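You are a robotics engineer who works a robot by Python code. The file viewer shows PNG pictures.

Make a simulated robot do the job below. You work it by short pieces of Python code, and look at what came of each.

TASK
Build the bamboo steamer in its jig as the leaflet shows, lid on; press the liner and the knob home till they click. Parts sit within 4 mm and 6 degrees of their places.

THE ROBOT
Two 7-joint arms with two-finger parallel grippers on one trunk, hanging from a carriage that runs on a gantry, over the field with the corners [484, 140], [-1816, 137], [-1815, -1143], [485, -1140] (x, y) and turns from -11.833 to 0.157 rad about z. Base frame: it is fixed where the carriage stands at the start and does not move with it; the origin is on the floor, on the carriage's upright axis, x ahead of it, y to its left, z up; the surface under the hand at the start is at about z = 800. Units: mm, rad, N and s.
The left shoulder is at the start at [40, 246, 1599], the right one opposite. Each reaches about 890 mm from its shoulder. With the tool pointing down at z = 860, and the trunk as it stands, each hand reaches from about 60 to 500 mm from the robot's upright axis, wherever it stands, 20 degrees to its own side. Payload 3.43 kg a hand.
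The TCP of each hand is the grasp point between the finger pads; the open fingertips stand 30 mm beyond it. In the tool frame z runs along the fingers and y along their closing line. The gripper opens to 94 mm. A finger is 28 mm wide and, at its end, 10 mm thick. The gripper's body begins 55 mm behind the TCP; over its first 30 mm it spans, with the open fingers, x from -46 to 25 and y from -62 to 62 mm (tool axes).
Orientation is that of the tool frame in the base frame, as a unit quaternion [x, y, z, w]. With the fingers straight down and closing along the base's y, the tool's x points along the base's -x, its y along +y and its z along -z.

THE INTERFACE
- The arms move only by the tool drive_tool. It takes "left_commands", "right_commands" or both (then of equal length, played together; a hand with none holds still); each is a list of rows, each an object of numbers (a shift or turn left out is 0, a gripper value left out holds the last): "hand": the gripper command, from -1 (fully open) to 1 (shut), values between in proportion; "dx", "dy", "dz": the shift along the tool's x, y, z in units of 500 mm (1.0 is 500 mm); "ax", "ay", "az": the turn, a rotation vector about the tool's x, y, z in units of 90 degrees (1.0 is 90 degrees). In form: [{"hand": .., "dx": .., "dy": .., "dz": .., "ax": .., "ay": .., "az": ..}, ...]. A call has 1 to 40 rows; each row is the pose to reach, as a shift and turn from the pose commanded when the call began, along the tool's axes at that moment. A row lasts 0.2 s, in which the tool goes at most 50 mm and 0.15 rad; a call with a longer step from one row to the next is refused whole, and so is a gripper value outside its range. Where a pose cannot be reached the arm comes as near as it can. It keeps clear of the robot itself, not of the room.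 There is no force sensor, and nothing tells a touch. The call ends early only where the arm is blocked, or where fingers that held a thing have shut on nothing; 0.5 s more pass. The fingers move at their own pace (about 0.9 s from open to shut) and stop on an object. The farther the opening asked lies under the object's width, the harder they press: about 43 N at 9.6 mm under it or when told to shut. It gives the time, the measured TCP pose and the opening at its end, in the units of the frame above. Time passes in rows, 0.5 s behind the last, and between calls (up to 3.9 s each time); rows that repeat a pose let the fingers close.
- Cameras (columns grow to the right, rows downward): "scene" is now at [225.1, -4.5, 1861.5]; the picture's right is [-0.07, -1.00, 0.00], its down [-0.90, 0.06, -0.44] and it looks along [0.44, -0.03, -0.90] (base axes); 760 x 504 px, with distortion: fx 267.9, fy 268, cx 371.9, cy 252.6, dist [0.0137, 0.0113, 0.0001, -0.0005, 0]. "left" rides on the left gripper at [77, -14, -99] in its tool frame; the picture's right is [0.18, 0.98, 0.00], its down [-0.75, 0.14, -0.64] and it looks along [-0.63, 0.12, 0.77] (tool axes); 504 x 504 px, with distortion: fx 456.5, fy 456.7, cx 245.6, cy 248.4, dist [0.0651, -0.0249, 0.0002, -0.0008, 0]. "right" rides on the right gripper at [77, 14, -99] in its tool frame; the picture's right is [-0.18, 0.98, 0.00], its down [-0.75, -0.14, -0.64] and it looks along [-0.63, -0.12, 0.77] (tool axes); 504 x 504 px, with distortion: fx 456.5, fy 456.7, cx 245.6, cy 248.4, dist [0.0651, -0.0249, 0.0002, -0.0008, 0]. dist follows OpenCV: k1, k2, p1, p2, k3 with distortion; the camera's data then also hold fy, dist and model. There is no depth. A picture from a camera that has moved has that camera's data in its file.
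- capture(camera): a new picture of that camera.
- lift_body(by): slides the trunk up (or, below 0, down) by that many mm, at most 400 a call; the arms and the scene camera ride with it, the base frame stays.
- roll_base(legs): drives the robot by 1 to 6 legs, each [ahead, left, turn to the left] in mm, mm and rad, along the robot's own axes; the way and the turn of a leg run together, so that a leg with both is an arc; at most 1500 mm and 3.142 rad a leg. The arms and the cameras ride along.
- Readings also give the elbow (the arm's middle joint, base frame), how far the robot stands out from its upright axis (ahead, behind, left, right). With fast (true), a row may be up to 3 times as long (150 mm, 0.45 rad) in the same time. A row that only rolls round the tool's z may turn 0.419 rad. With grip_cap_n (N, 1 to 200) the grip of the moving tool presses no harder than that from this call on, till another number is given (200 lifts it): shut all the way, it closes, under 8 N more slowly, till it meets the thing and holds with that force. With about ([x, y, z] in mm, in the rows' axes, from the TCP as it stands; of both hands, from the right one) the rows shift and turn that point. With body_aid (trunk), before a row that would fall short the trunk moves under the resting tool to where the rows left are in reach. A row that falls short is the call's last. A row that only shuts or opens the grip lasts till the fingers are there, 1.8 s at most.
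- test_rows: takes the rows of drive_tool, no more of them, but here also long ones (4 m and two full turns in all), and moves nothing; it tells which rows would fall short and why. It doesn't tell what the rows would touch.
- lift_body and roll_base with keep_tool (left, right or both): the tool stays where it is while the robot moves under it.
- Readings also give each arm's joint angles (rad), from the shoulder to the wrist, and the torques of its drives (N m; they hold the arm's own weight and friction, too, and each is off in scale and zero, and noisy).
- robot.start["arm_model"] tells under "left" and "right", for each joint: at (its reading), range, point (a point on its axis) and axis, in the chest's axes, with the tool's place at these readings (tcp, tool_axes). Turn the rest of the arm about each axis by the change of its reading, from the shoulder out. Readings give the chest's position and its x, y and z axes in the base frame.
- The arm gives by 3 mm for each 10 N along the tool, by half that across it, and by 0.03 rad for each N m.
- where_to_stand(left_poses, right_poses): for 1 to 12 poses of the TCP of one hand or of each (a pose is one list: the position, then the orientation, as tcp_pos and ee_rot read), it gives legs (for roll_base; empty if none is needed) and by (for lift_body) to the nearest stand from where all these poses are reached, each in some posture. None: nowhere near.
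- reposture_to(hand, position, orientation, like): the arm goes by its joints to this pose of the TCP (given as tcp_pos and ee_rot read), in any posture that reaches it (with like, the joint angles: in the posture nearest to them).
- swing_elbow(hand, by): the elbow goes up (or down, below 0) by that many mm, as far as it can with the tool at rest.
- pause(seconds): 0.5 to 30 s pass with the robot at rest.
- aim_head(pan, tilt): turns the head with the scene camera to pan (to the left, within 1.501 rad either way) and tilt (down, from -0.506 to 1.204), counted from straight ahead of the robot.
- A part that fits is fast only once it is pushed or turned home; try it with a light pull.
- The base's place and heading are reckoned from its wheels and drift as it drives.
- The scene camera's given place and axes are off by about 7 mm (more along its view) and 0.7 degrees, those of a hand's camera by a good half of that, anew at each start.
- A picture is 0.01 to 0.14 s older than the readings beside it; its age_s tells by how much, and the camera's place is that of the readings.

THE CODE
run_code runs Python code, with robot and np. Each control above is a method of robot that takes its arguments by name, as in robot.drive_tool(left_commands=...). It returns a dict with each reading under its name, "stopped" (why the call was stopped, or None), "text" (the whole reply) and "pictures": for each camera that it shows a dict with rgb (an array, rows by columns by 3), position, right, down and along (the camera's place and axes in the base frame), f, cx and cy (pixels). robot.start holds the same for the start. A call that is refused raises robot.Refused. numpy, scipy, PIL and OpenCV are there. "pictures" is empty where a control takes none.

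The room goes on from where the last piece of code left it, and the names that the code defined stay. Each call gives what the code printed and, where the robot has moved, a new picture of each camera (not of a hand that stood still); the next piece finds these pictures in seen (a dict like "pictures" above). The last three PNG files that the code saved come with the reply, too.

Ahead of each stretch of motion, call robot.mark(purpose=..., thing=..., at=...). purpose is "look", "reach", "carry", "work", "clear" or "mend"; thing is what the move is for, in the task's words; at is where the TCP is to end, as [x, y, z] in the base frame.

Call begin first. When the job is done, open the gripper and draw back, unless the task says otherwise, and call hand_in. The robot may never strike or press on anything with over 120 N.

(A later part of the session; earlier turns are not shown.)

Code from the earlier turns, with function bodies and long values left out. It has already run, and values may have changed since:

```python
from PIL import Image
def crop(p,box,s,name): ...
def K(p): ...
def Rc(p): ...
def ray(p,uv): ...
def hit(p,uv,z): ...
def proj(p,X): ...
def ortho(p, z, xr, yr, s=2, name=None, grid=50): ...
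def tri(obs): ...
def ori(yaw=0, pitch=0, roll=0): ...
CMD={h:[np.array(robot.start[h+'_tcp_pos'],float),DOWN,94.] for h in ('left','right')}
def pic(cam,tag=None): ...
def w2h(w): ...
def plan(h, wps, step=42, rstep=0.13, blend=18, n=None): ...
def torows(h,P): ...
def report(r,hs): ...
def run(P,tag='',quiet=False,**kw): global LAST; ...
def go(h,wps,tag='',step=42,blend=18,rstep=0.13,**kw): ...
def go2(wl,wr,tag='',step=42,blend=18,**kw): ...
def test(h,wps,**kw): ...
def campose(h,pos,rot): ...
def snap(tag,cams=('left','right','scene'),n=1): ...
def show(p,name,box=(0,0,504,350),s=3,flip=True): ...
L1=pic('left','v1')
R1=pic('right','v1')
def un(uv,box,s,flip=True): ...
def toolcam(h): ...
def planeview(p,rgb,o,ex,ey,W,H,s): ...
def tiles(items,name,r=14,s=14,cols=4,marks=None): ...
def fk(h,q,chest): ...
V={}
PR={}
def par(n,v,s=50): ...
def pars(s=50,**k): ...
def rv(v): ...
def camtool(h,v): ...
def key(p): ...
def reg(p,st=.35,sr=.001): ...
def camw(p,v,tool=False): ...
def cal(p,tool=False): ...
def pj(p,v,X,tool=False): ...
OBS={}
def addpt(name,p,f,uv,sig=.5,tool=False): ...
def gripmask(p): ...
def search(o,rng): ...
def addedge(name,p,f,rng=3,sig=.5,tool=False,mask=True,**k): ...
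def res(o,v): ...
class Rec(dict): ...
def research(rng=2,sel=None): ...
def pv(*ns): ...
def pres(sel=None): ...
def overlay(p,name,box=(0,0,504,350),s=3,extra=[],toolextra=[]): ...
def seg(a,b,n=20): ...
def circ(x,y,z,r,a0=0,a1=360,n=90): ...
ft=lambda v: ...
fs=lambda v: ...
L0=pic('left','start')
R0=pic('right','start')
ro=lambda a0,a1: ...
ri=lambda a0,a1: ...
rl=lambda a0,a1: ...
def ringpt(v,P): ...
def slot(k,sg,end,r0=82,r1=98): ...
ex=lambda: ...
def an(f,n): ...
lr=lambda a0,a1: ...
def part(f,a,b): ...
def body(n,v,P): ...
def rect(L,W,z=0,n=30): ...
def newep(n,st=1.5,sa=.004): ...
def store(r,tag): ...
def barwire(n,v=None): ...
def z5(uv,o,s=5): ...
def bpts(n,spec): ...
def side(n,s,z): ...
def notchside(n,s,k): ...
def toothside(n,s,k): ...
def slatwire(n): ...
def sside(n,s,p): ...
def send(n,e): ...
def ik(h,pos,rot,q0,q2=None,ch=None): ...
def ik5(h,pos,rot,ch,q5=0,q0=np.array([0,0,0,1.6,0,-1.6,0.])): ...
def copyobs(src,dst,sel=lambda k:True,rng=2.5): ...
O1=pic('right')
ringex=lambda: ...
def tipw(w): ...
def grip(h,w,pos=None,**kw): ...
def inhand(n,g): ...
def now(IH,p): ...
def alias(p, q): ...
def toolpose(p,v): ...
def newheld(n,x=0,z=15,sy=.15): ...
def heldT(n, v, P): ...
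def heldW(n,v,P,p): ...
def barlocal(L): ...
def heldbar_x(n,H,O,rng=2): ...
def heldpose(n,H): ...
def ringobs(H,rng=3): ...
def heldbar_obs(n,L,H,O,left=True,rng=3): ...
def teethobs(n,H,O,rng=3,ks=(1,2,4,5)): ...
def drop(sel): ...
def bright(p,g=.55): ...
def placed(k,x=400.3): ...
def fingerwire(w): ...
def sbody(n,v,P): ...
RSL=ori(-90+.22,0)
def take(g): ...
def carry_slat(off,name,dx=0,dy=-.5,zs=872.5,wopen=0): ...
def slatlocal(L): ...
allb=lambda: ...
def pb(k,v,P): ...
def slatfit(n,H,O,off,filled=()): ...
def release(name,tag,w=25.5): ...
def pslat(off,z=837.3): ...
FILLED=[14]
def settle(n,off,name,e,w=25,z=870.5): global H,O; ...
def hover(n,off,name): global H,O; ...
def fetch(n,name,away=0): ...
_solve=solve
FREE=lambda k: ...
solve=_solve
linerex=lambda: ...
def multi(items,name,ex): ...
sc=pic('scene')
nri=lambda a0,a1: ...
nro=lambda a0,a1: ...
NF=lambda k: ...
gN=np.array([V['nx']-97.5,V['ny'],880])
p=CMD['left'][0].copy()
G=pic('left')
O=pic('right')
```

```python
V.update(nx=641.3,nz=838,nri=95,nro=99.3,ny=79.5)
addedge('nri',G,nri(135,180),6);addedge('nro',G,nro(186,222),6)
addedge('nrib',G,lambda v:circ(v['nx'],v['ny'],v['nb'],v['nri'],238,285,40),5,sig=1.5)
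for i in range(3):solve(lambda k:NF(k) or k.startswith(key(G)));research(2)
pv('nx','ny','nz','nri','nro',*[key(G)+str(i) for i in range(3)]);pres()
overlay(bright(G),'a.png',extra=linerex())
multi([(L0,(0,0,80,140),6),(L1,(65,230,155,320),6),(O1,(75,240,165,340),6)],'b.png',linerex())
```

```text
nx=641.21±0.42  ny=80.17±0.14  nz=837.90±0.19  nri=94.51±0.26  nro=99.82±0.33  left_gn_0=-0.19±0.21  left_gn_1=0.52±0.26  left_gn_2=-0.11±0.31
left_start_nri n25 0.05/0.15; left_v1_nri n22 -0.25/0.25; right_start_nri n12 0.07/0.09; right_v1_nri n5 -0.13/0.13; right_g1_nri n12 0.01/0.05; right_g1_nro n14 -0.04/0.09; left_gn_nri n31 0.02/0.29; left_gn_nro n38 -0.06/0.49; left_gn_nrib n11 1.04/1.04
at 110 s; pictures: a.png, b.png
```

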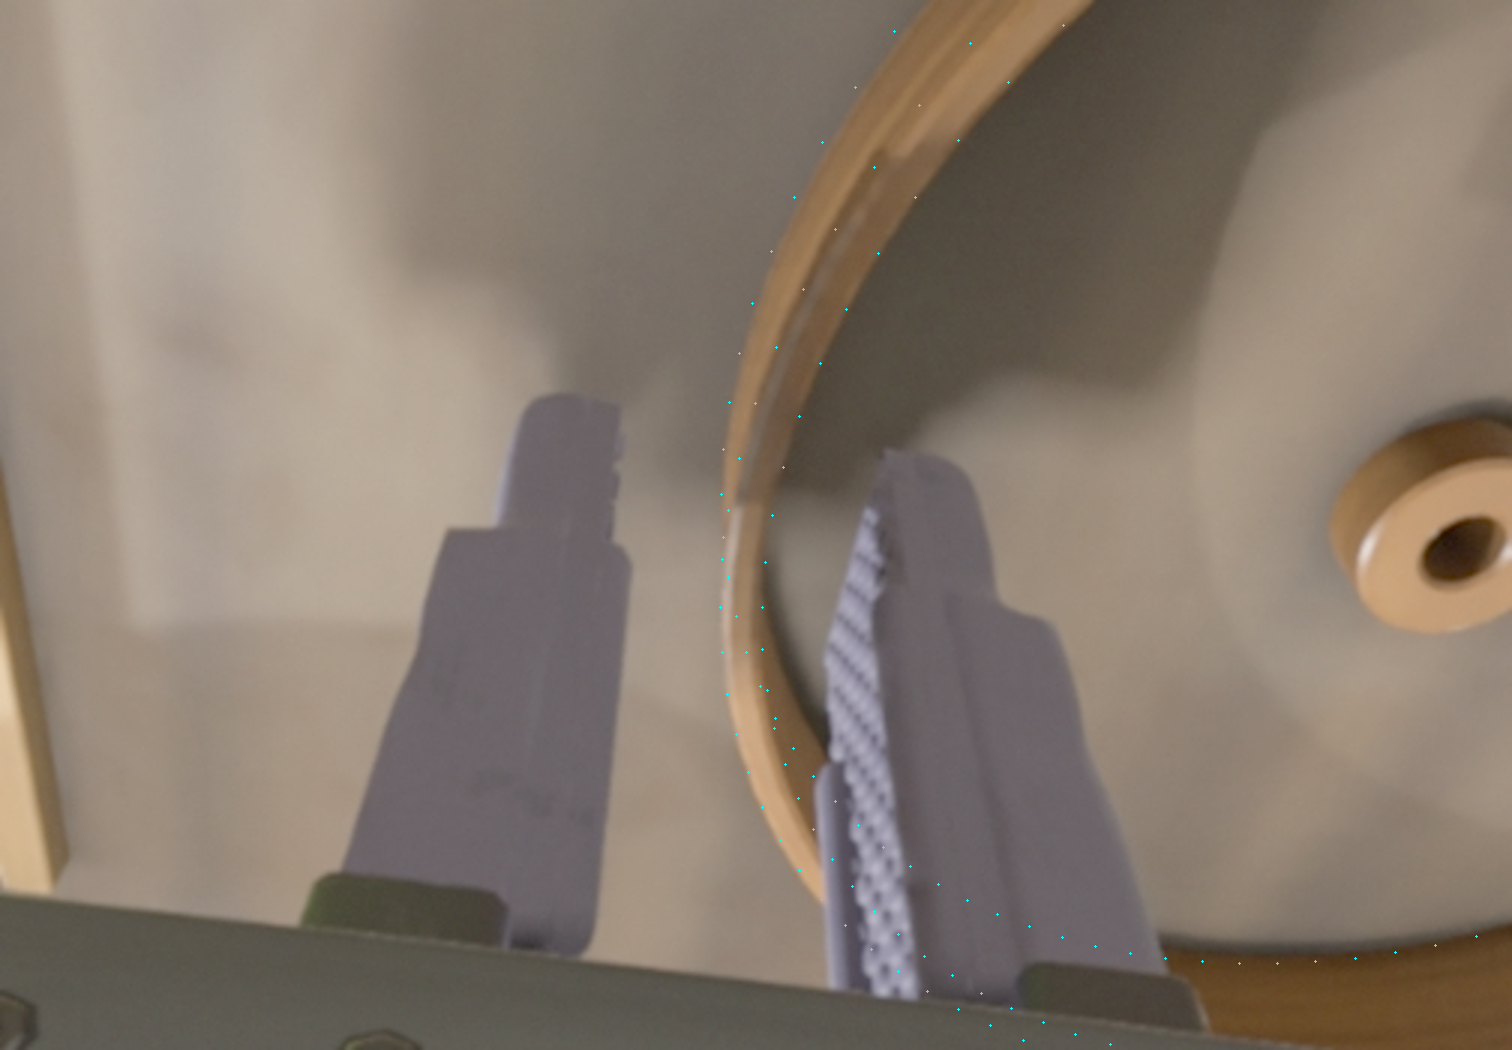

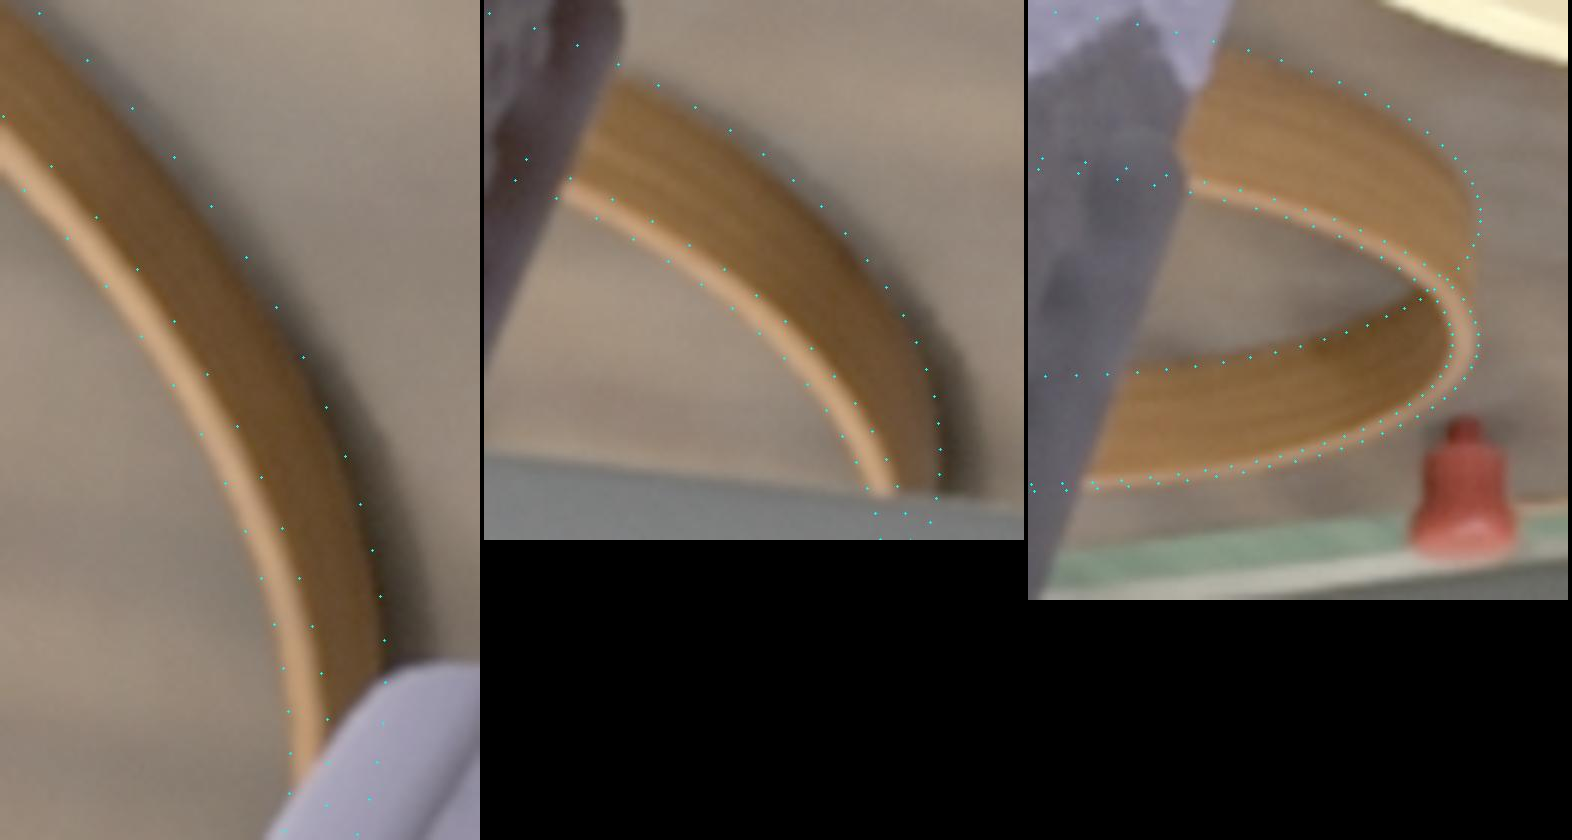

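```python
gN=np.array([V['nx']-96.4,V['ny']-.5,859.3])
r=run({'left':plan('left',[((gN[0],gN[1],872),),(gN,RSL,20)],step=14,blend=3)+[(gN,RSL,0),(gN,RSL,0)]},grip_cap_n=200)
snap('gnc',('left',));Gc=pic('left')
assert 3<r['left_width']<9
robot.mark(purpose="carry",thing="liner",at=[303.5,-158.5,902])
tN=np.array([400-96.55-.3,-158.2-.4,927])
r=go('left',[((gN[0],gN[1],915),),((gN[0]-50,gN[1]-50,945),),((tN[0],tN[1],945),),(tN,)],blend=10,step=34)
snap('hn',('left','right'));H=pic('left');O=pic('right');alias(O,O1);reg(H,.5)
par('q_x',0,1);par('q_y',96.55,.5);par('q_z',21.3,2);par('q_a',0,.019);par('q_b',0,.019)
def linT(v,r,z,a0,a1,n=40):  # in tool frame; angle as base angle at yaw -90
    C=circ(0,0,0,r,a0,a1,n);P=np.c_[C[:,1],C[:,0]+v['q_y'],np.full(n,float(z))]@rv([v['q_a'],v['q_b'],0]).T
    return P+[v['q_x'],0,v['q_z']]
def linW(v,H,*a):T,R=toolpose(H,v);return linT(v,*a)@R.T+T
linex=lambda H:[linW(V,H,94.5,0,0,360,90),linW(V,H,99.7,0,0,360,90),linW(V,H,99.2,27.5,0,360,90)]
overlay(bright(H),'a.png',extra=linex(H));overlay(bright(O),'b.png',extra=linex(H),box=(70,50,420,340),s=4)
```

```text
left t 111.9 pos [545.7, 78.8, 859.0] err [ 0.89 -0.87 -0.3 ] rot err [ 0.    0.   -0.06] w 4.3 stop None chest [90.1, -183.8, 1469.8]
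   q [0.098, 0.037, 0.045, 1.316, -0.202, -1.414, -1.414] tau [11.23, 1.89, 0.14, 8.93, 0.04, 0.07, -0.06]
left t 115.1 pos [301.5, -157.3, 928.1] err [-1.65  1.3   1.1 ] rot err [-0.08  0.08  0.1 ] w 4.3 stop None chest [90.0, -183.8, 1469.8]
   q [-0.227, 0.253, -0.841, 1.934, -0.108, -1.599, -0.586] tau [1.91, -2.2, -0.27, 9.09, 0.11, 0.12, -0.03]
at 115 s; pictures: scene, left, a.png, b.png
```

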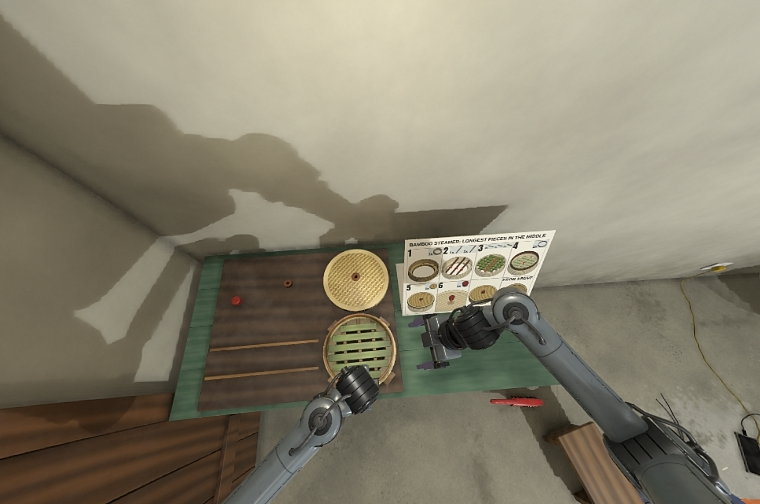

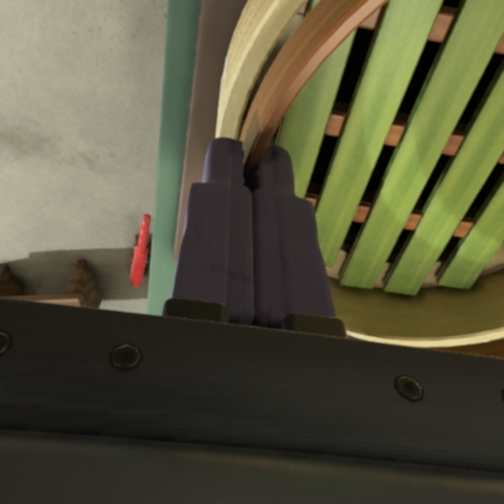

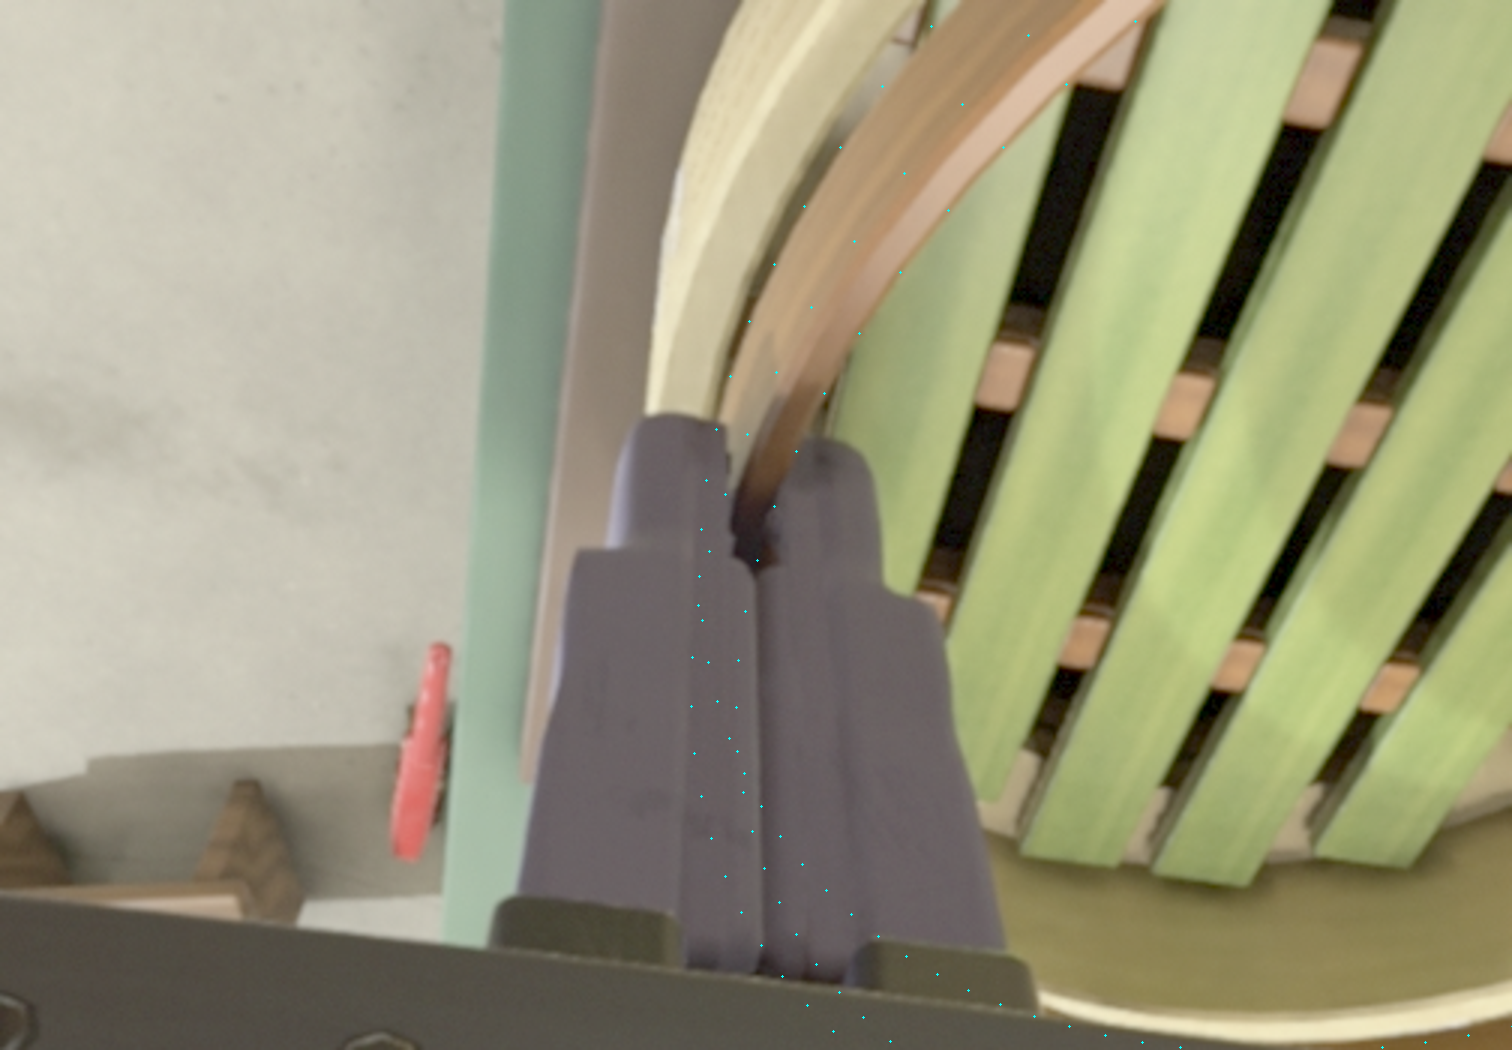

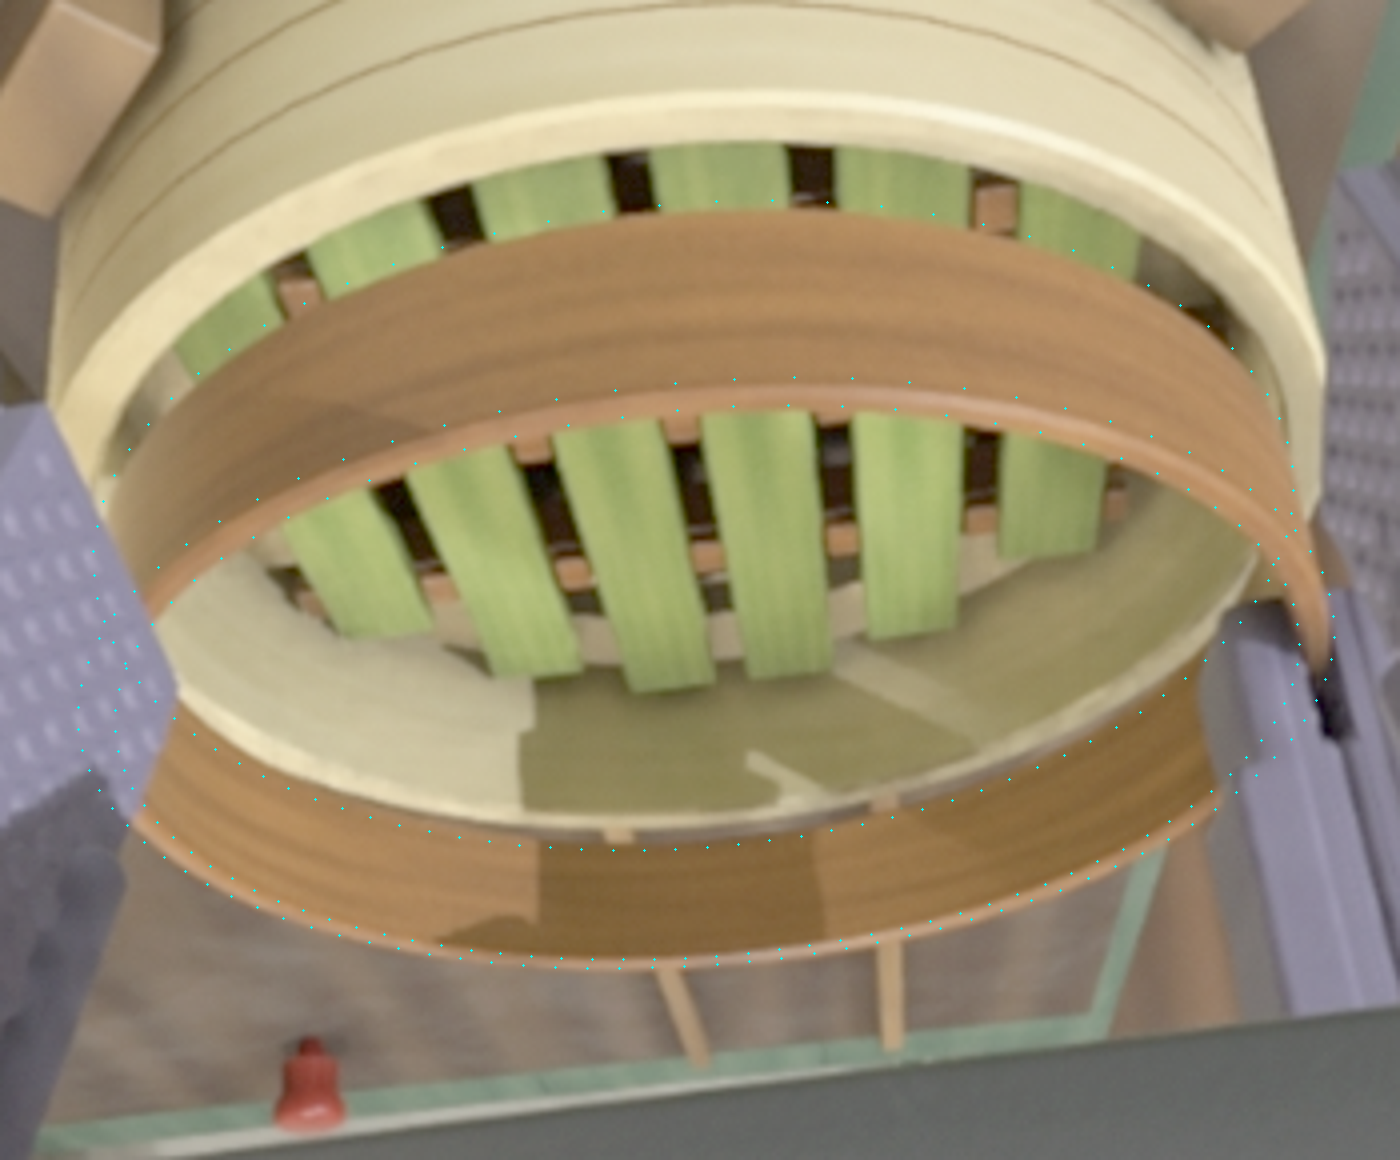

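```python
OBS.clear();Og2=pic('right','gn')
V['cx']=400;PR['cx']=(400,1)
addedge('ro',Og2,ro(-25,215),3,neff=12);addedge('ri',Og2,ri(225,310),3)
addedge('ro',H,ro(235,290),3,neff=4)
par('q_rb',98.7,1);par('q_h',27.5,1)
def linobs(H,O,rng=3):
    addedge('ti',O,lambda v:linW(v,H,94.5,0,215,325),rng,neff=10);addedge('to',O,lambda v:linW(v,H,99.7,0,35,140),rng,neff=10)
    addedge('bo',O,lambda v:linW(v,H,v['q_rb'],v['q_h'],215,325),rng,neff=10)
    addedge('ti',H,lambda v:linT(v,94.5,0,135,165),rng,tool=True);addedge('bo',H,lambda v:linT(v,v['q_rb'],v['q_h'],135,172),rng+1,tool=True)
linobs(H,O)
QF=lambda k:k.startswith('q_') or k in('cx','cy') or k.startswith(key(H))
for i in range(3):solve(QF);research(2)
pres();pv('cx','cy',*[k for k in V if k.startswith('q_')],*[key(H)+str(i) for i in range(6)])
P=linW(V,H,99,28,0,270,4);print(P,P.mean(0))
```

```text
right_gn_ro n59 0.12/0.15; right_gn_ri n90 0.03/0.15; left_hn_ro n2 -0.04/0.05; right_hn_ti n35 -0.01/0.18; right_hn_to n34 -0.00/0.15; right_hn_bo n39 0.05/0.15; left_hn_ti n32 0.03/0.31; left_hn_bo n25 -0.07/0.16
cx=399.87±0.19  cy=-158.40±0.12  q_x=-0.40±0.29  q_y=96.27±0.19  q_z=21.63±0.49  q_a=0.11±0.15  q_b=-0.92±0.10  q_rb=98.89±0.16  q_h=26.87±0.26  left_hn_0=0.37±0.24  left_hn_1=0.53±0.39  left_hn_2=-0.23±0.33  left_hn_3=-0.00±0.06  left_hn_4=0.00±0.06  left_hn_5=0.01±0.06
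[[ 498.68 -158.43  876.56]
 [ 399.43  -59.69  875.27]
 [ 300.69 -158.92  877.15]
 [ 399.94 -257.66  878.44]] [ 399.69 -158.67  876.85]
at 115 s; pictures: none, as the robot has not moved
```

```python
addedge('ti',Gc,lambda v:linT(v,94.5,0,135,165),4,tool=True);addedge('bo',Gc,lambda v:linT(v,v['q_rb'],v['q_h'],135,172),4,tool=True)
for k in('left_gnc_ti','left_hn_ti','left_gnc_bo','left_hn_bo','right_hn_ti','right_hn_to','right_hn_bo'):
    o=OBS[k];U=pj(o['p'],V,o['f'](V),o['tool']);print(k,(((U-o['uv'])*o['N']).sum(1)*o['ok'])[::3])
overlay(bright(Gc),'a.png',extra=linerex(),box=(200,0,504,360),s=3);overlay(bright(H),'b.png',extra=linex(H)+ringex()[:2]+[placed(k,400.3) for k in(-1,0,1)],box=(200,0,504,360),s=4)
```

```text
left_gnc_ti [-0.   -0.    0.    3.14  3.07  2.55  2.72  2.23  0.24  2.19  1.83  1.97 -0.53  1.77]
left_hn_ti [ 0.   -0.   -0.    0.42  0.34  0.03  0.26 -0.18  0.04 -0.14 -0.58 -0.23 -0.47  1.52]
left_gnc_bo [ 0.    0.    0.    0.   -0.    0.37  0.3   0.32  0.02  0.31  0.13  0.25 -0.01  0.17]
left_hn_bo [ 0.    0.    0.   -0.   -0.   -0.3   0.75  0.26 -0.03  0.14 -0.15 -0.05 -0.26 -0.16]
right_hn_ti [ 0.18  0.22  0.52  0.15 -0.04  0.07  0.04 -0.2  -0.17  0.21 -0.26 -0.25 -0.   -0.  ]
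right_hn_to [-0.   -0.    0.16  0.02 -0.22 -0.18 -0.04 -0.07 -0.04  0.01  0.13  0.37  0.54  1.11]
right_hn_bo [ 0.11  0.02  0.38 -0.02 -0.1  -0.38 -0.1  -0.08  0.04  0.23  0.52  0.73  0.58  0.  ]
at 115 s; pictures: a.png, b.png
```

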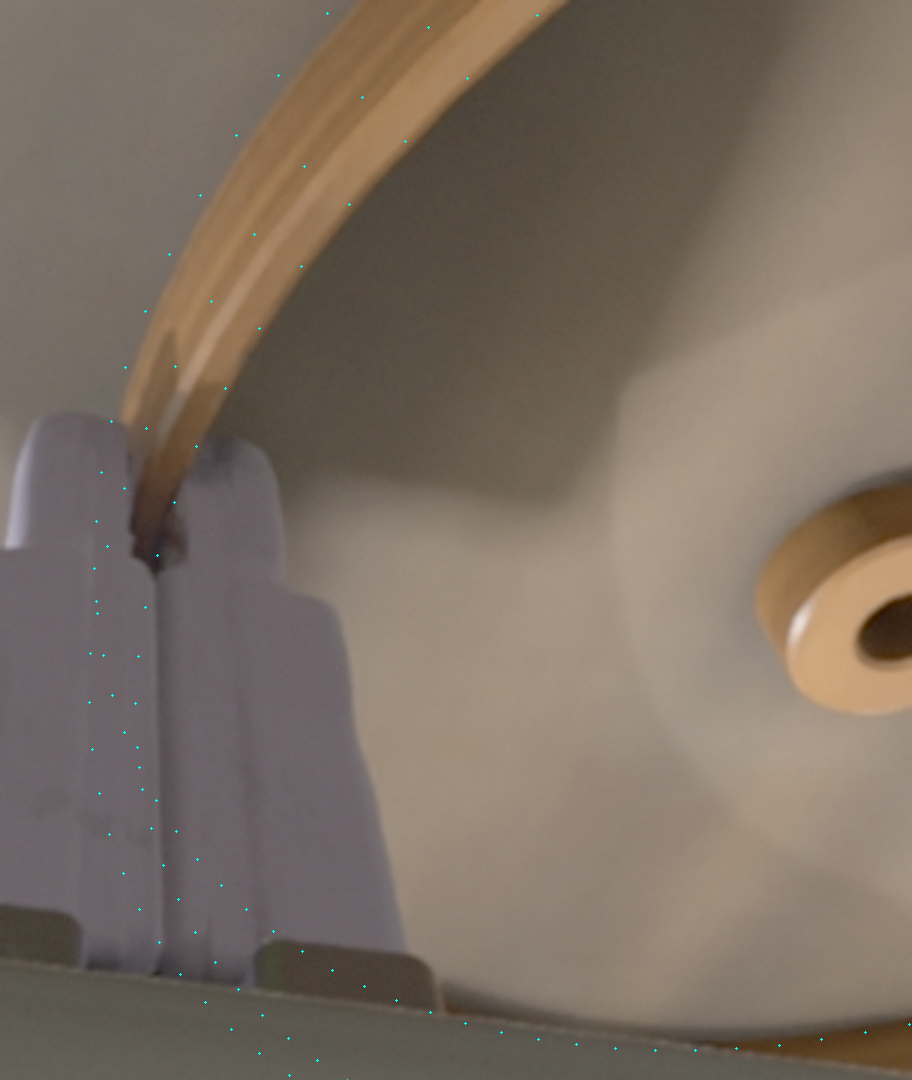

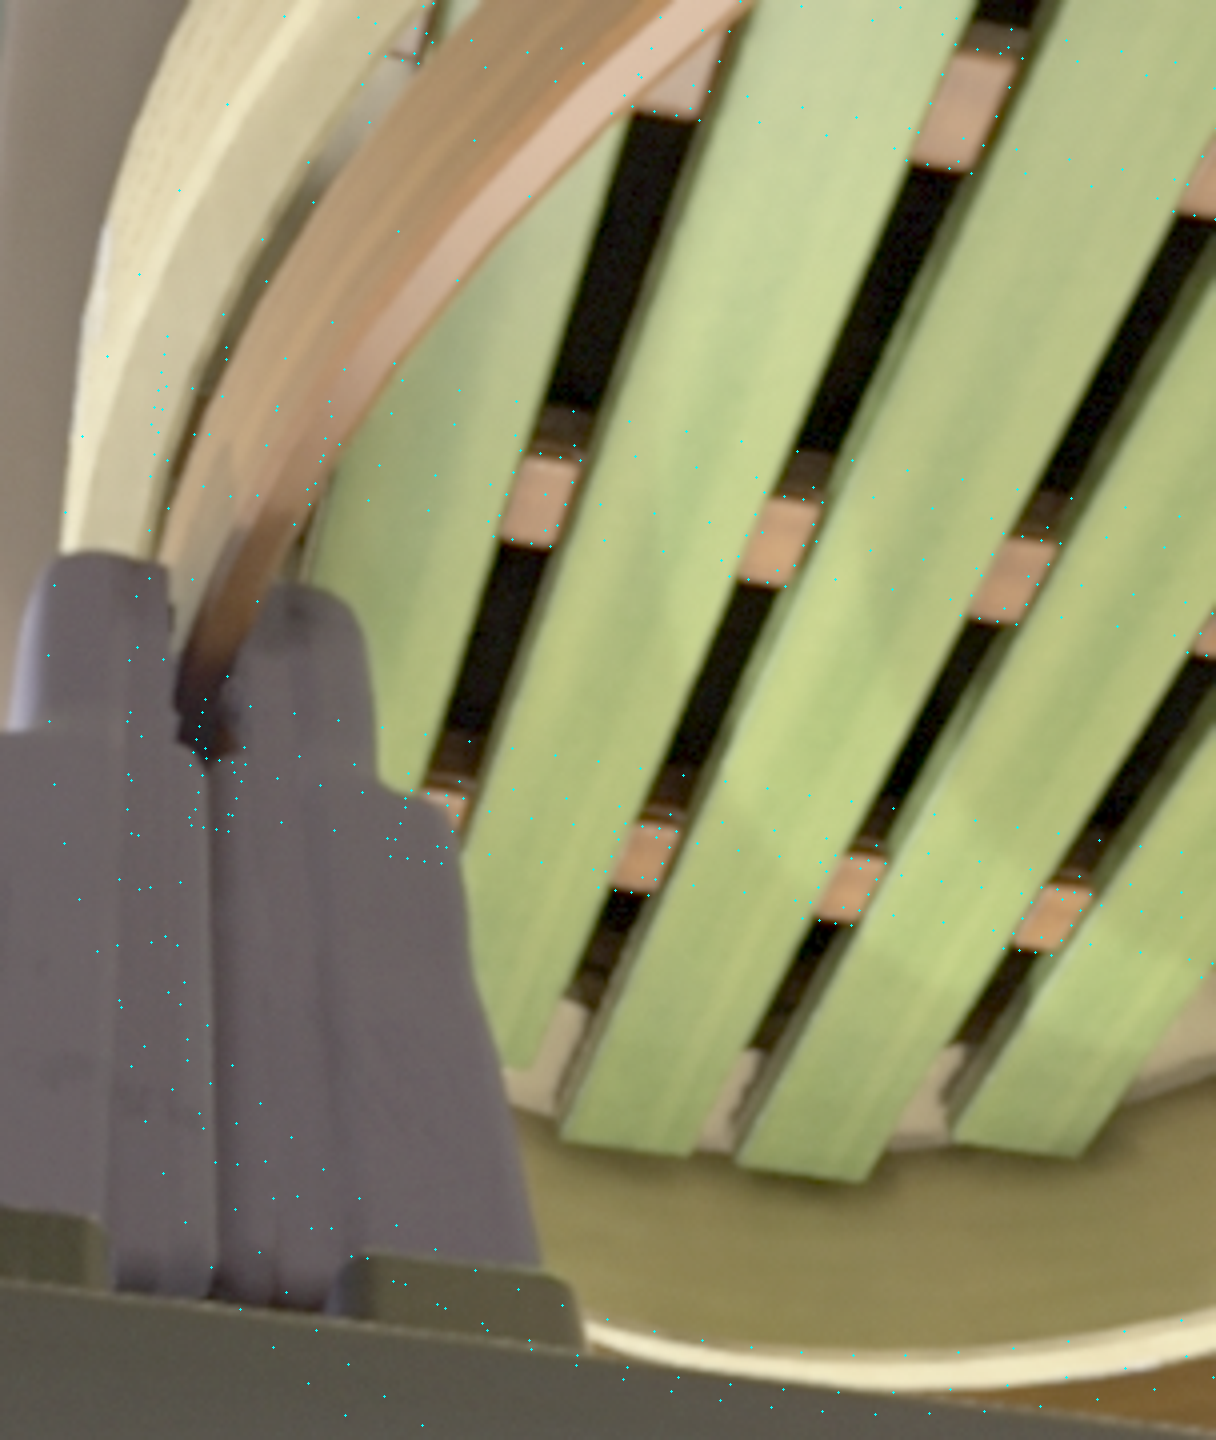

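```python
t=CMD['left'][0]+[.15,-.3,0]
r=run({'left':[(np.array([t[0],t[1],z]),RSL,0) for z in(924,921,918.5,916,912.5,908,904.5,902.5)]})
snap('hn2',('left','right'));H=pic('left');O=pic('right');alias(O,O1);reg(H,.5)
overlay(bright(O),'b.png',extra=linex(H)[:2],box=(70,50,420,340),s=4)
```

```text
left t 117.2 pos [302.4, -158.6, 903.1] err [-0.9  0.3  0.6] rot err [-0.08  0.08 -0.06] w 4.3 stop None chest [90.1, -183.8, 1469.8]
   q [-0.213, 0.253, -0.85, 1.861, -0.108, -1.531, -0.579] tau [2.25, -2.63, -1.02, 8.92, 0.1, 0.16, 0.04]
at 117 s; pictures: scene, left, b.png
```

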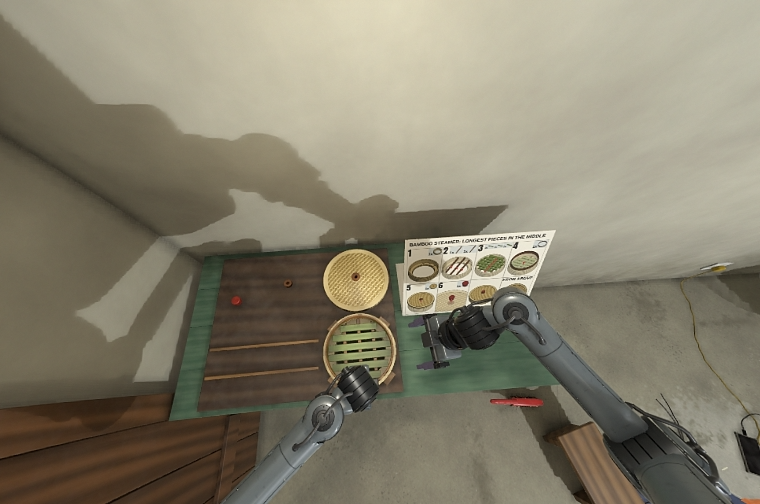

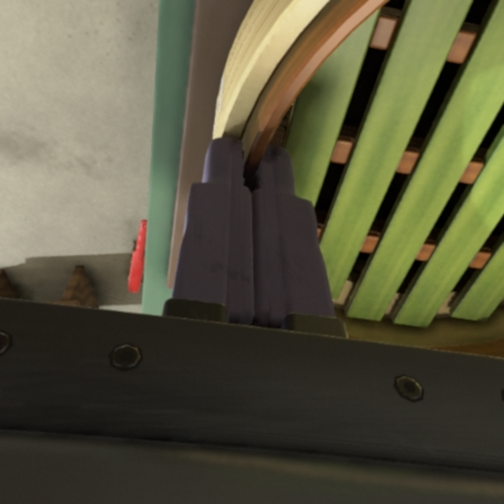

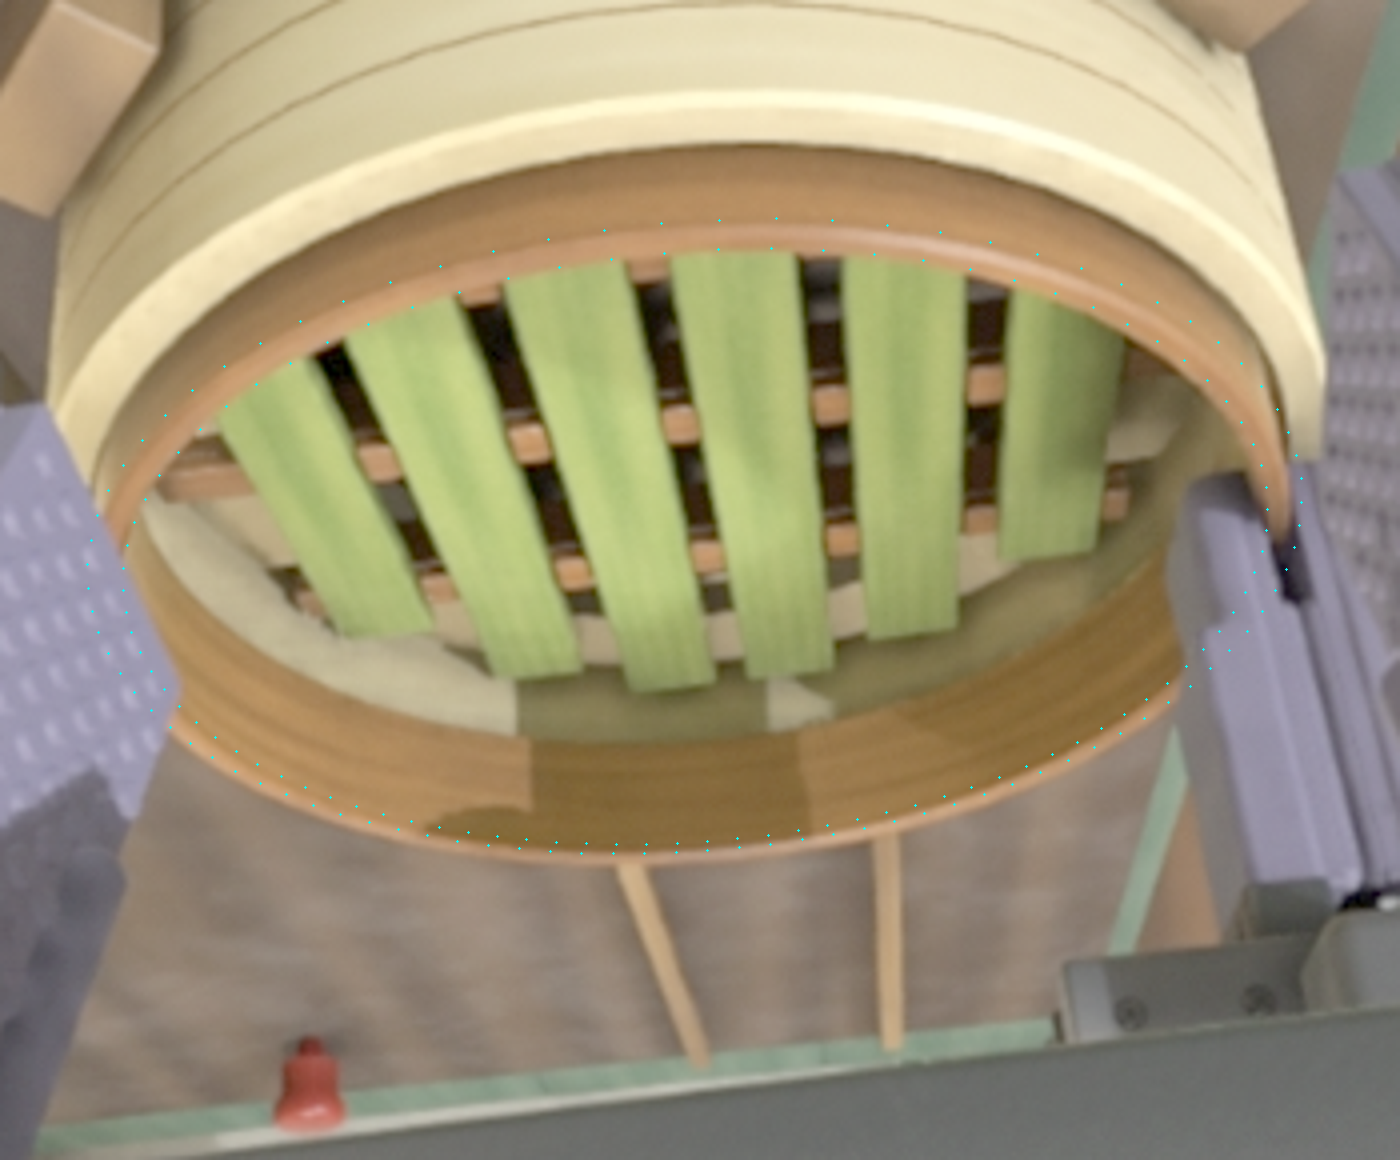

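```python
robot.mark(purpose="clear",thing="liner",at=[303,-159,925])
r=grip('left',18)
snap('rn',('left','right'));H=pic('left');O=pic('right');alias(O,O1);reg(H,.5)
pars(20,mz=872);par('ma',0,.019);par('mb',0,.019)
def linP(v,r,dz,a0=0,a1=360,n=40):
    C=circ(0,0,0,r,a0,a1,n);return np.c_[v['cx']+C[:,0],v['cy']+C[:,1],v['mz']+dz+v['ma']*C[:,0]+v['mb']*C[:,1]]
overlay(bright(O),'b.png',extra=[linP(V,94.5,0,n=90),linP(V,94.5,-28,n=90)],box=(70,50,420,300),s=4)
```

```text
left t 117.9 pos [302.3, -158.7, 902.9] err [-1.   0.2  0.4] rot err [-0.08  0.08 -0.06] w 17.9 stop None chest [90.1, -183.8, 1469.8]
   q [-0.213, 0.253, -0.848, 1.859, -0.108, -1.531, -0.579] tau [2.21, -2.12, -0.89, 9.36, 0.12, 0.14, 0.06]
at 118 s; pictures: scene, left, b.png
```

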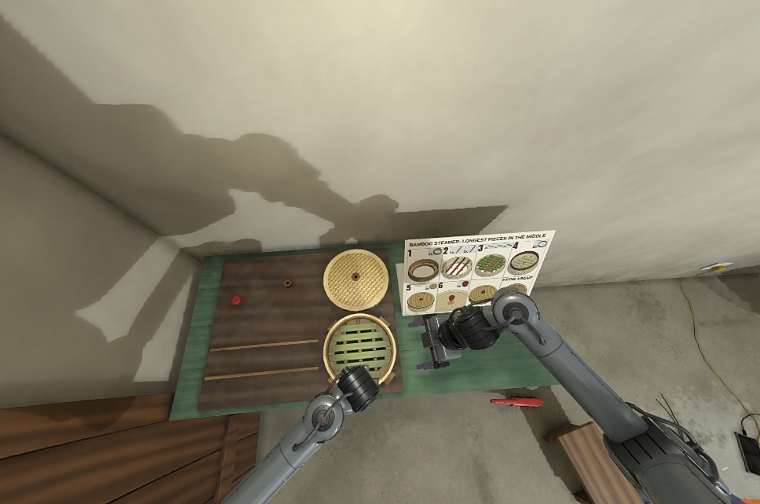

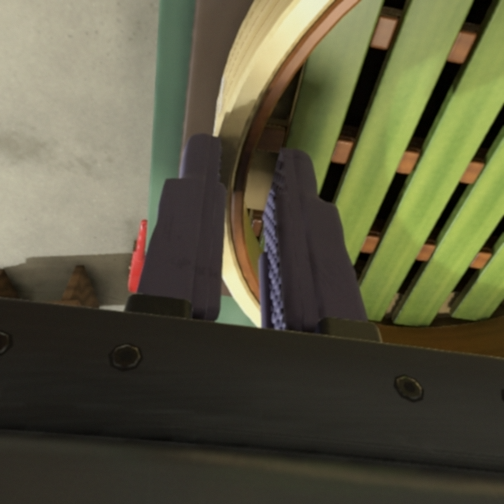

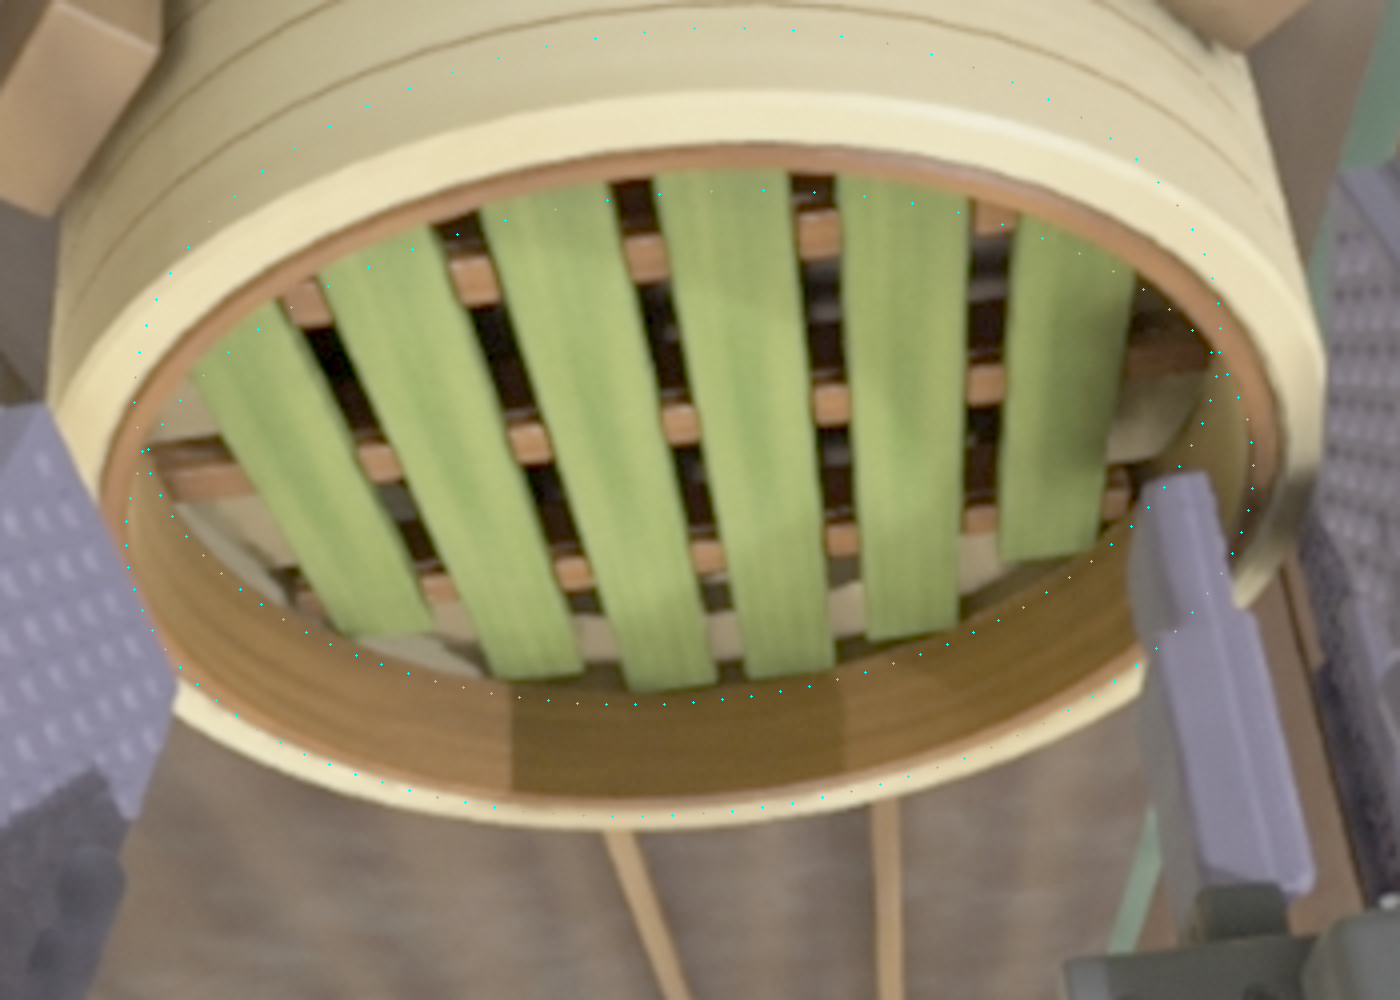

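```python
OBS.clear();V['mz']=868
addedge('ti',O,lambda v:linP(v,94.5,0,215,325),3);addedge('to',O,lambda v:linP(v,99.5,0,40,140),3)
addedge('ro',O,ro(-25,215),3,neff=12)
for i in range(2):solve(lambda k:k in('mz','ma','mb','cx','cy'));research(2)
pv('mz','ma','mb','cx','cy',*['eR_%d'%i for i in range(6)])
overlay(bright(O),'b.png',extra=[linP(V,94.5,-28,n=90),pslat(14,838),pslat(42,838)],box=(130,180,330,270),s=7)
c=np.array([V['cx'],V['cy']]);RR=ori(90);eR=np.array([V['eR_%d'%i] for i in range(3)])
pl=np.array([c[0]-.4,c[1]+84.6,905]);pr=np.array([c[0],c[1]-85,905])-eR
wl=[((305,-157,918),RSL,12),(pl+[0,0,13],RSL,0),(pl,)];wr=[(pr+[0,0,22],RR,0),(pr,)]
n=max(len(plan('left',wl,blend=6)),len(plan('right',wr,blend=6)),8)
PP={'left':plan('left',wl,blend=6,n=n),'right':plan('right',wr,blend=6,n=n)}
ext={'left':PP['left']+[(pl-[0,0,18],RSL,0)],'right':PP['right']+[(pr-[0,0,18],RR,0)]}
print(robot.test_rows(**{h+'_commands':torows(h,ext[h]) for h in ext})['text'])
```

```text
mz=868.44±0.26  ma=0.00±0.16  mb=-0.17±0.10  cx=399.97±0.18  cy=-158.51±0.31  eR_0=0.79±0.00  eR_1=-1.33±0.00  eR_2=-0.27±0.00  eR_3=0.04±0.00  eR_4=-0.01±0.00  eR_5=0.00±0.00
every row is in reach
at 118 s; pictures: scene, b.png
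```

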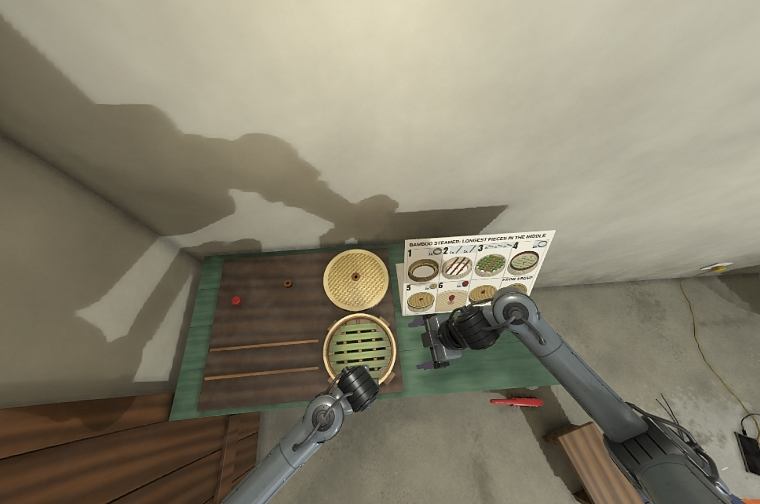

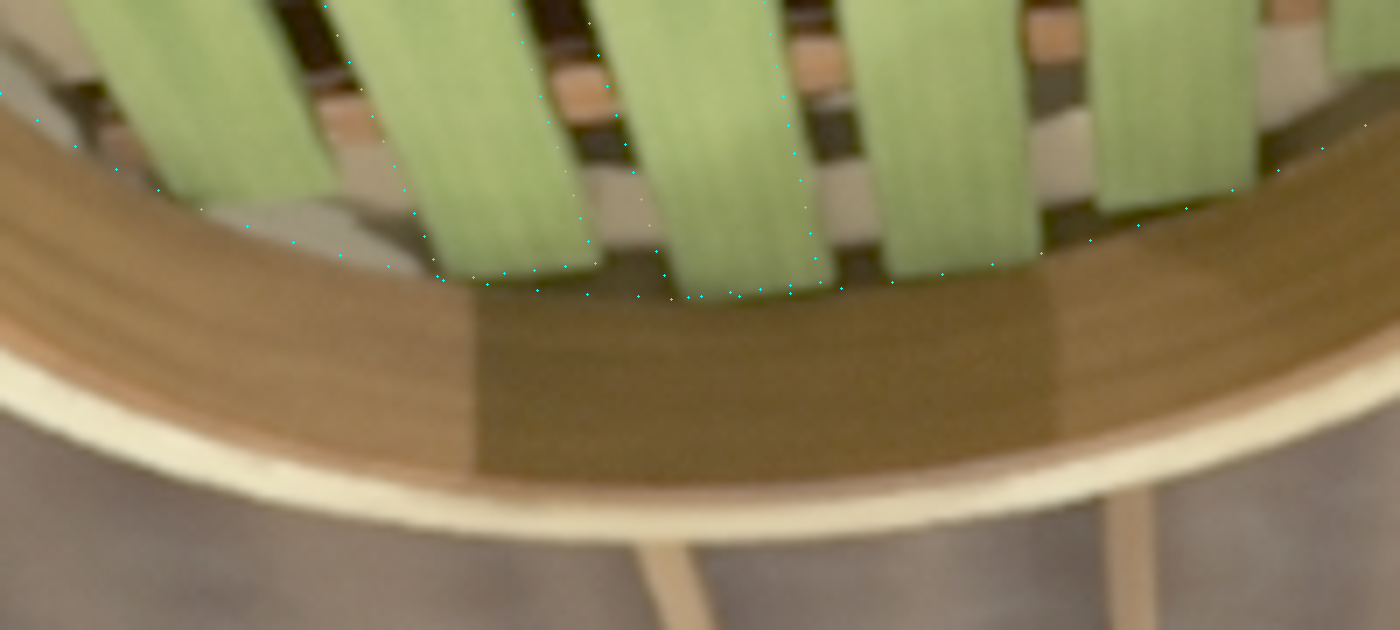

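```python
robot.mark(purpose="reach",thing="liner",at=pl.round(1).tolist())
r=run(PP)
snap('p0',('left','right'));HL=pic('left');HR=pic('right');reg(HL,.7);reg(HR,1.)
lex=lambda:[linP(V,94.5,0,n=180),circ(V['cx'],V['cy'],V['zt'],108,n=180)]
overlay(bright(HL),'a.png',extra=lex()+allb(),s=3);overlay(bright(HR),'b.png',extra=lex()+allb(),s=3)
```

```text
left t 120.0 pos [400.7, -74.1, 905.3] err [ 1.13 -0.19  0.3 ] rot err [-0.24  0.24 -0.06] w 0.0 stop None chest [90.1, -183.9, 1469.3]
   q [-0.243, 0.101, -0.389, 1.815, -0.227, -1.553, -0.937] tau [3.69, -0.88, -0.91, 8.9, -0.03, -0.05, 0.05]
right t 120.0 pos [399.1, -244.1, 905.1] err [-0.08 -1.93 -0.17] rot err [-0.16 -0.    0.16] w 0.1 stop None chest [90.1, -183.9, 1469.3]
   q [0.686, 0.368, -1.431, 1.602, -1.332, -0.819, 1.066] tau [13.13, -2.77, 4.86, 7.64, -0.14, 0.24, -0.02]
at 120 s; pictures: scene, right, left, a.png, b.png
```

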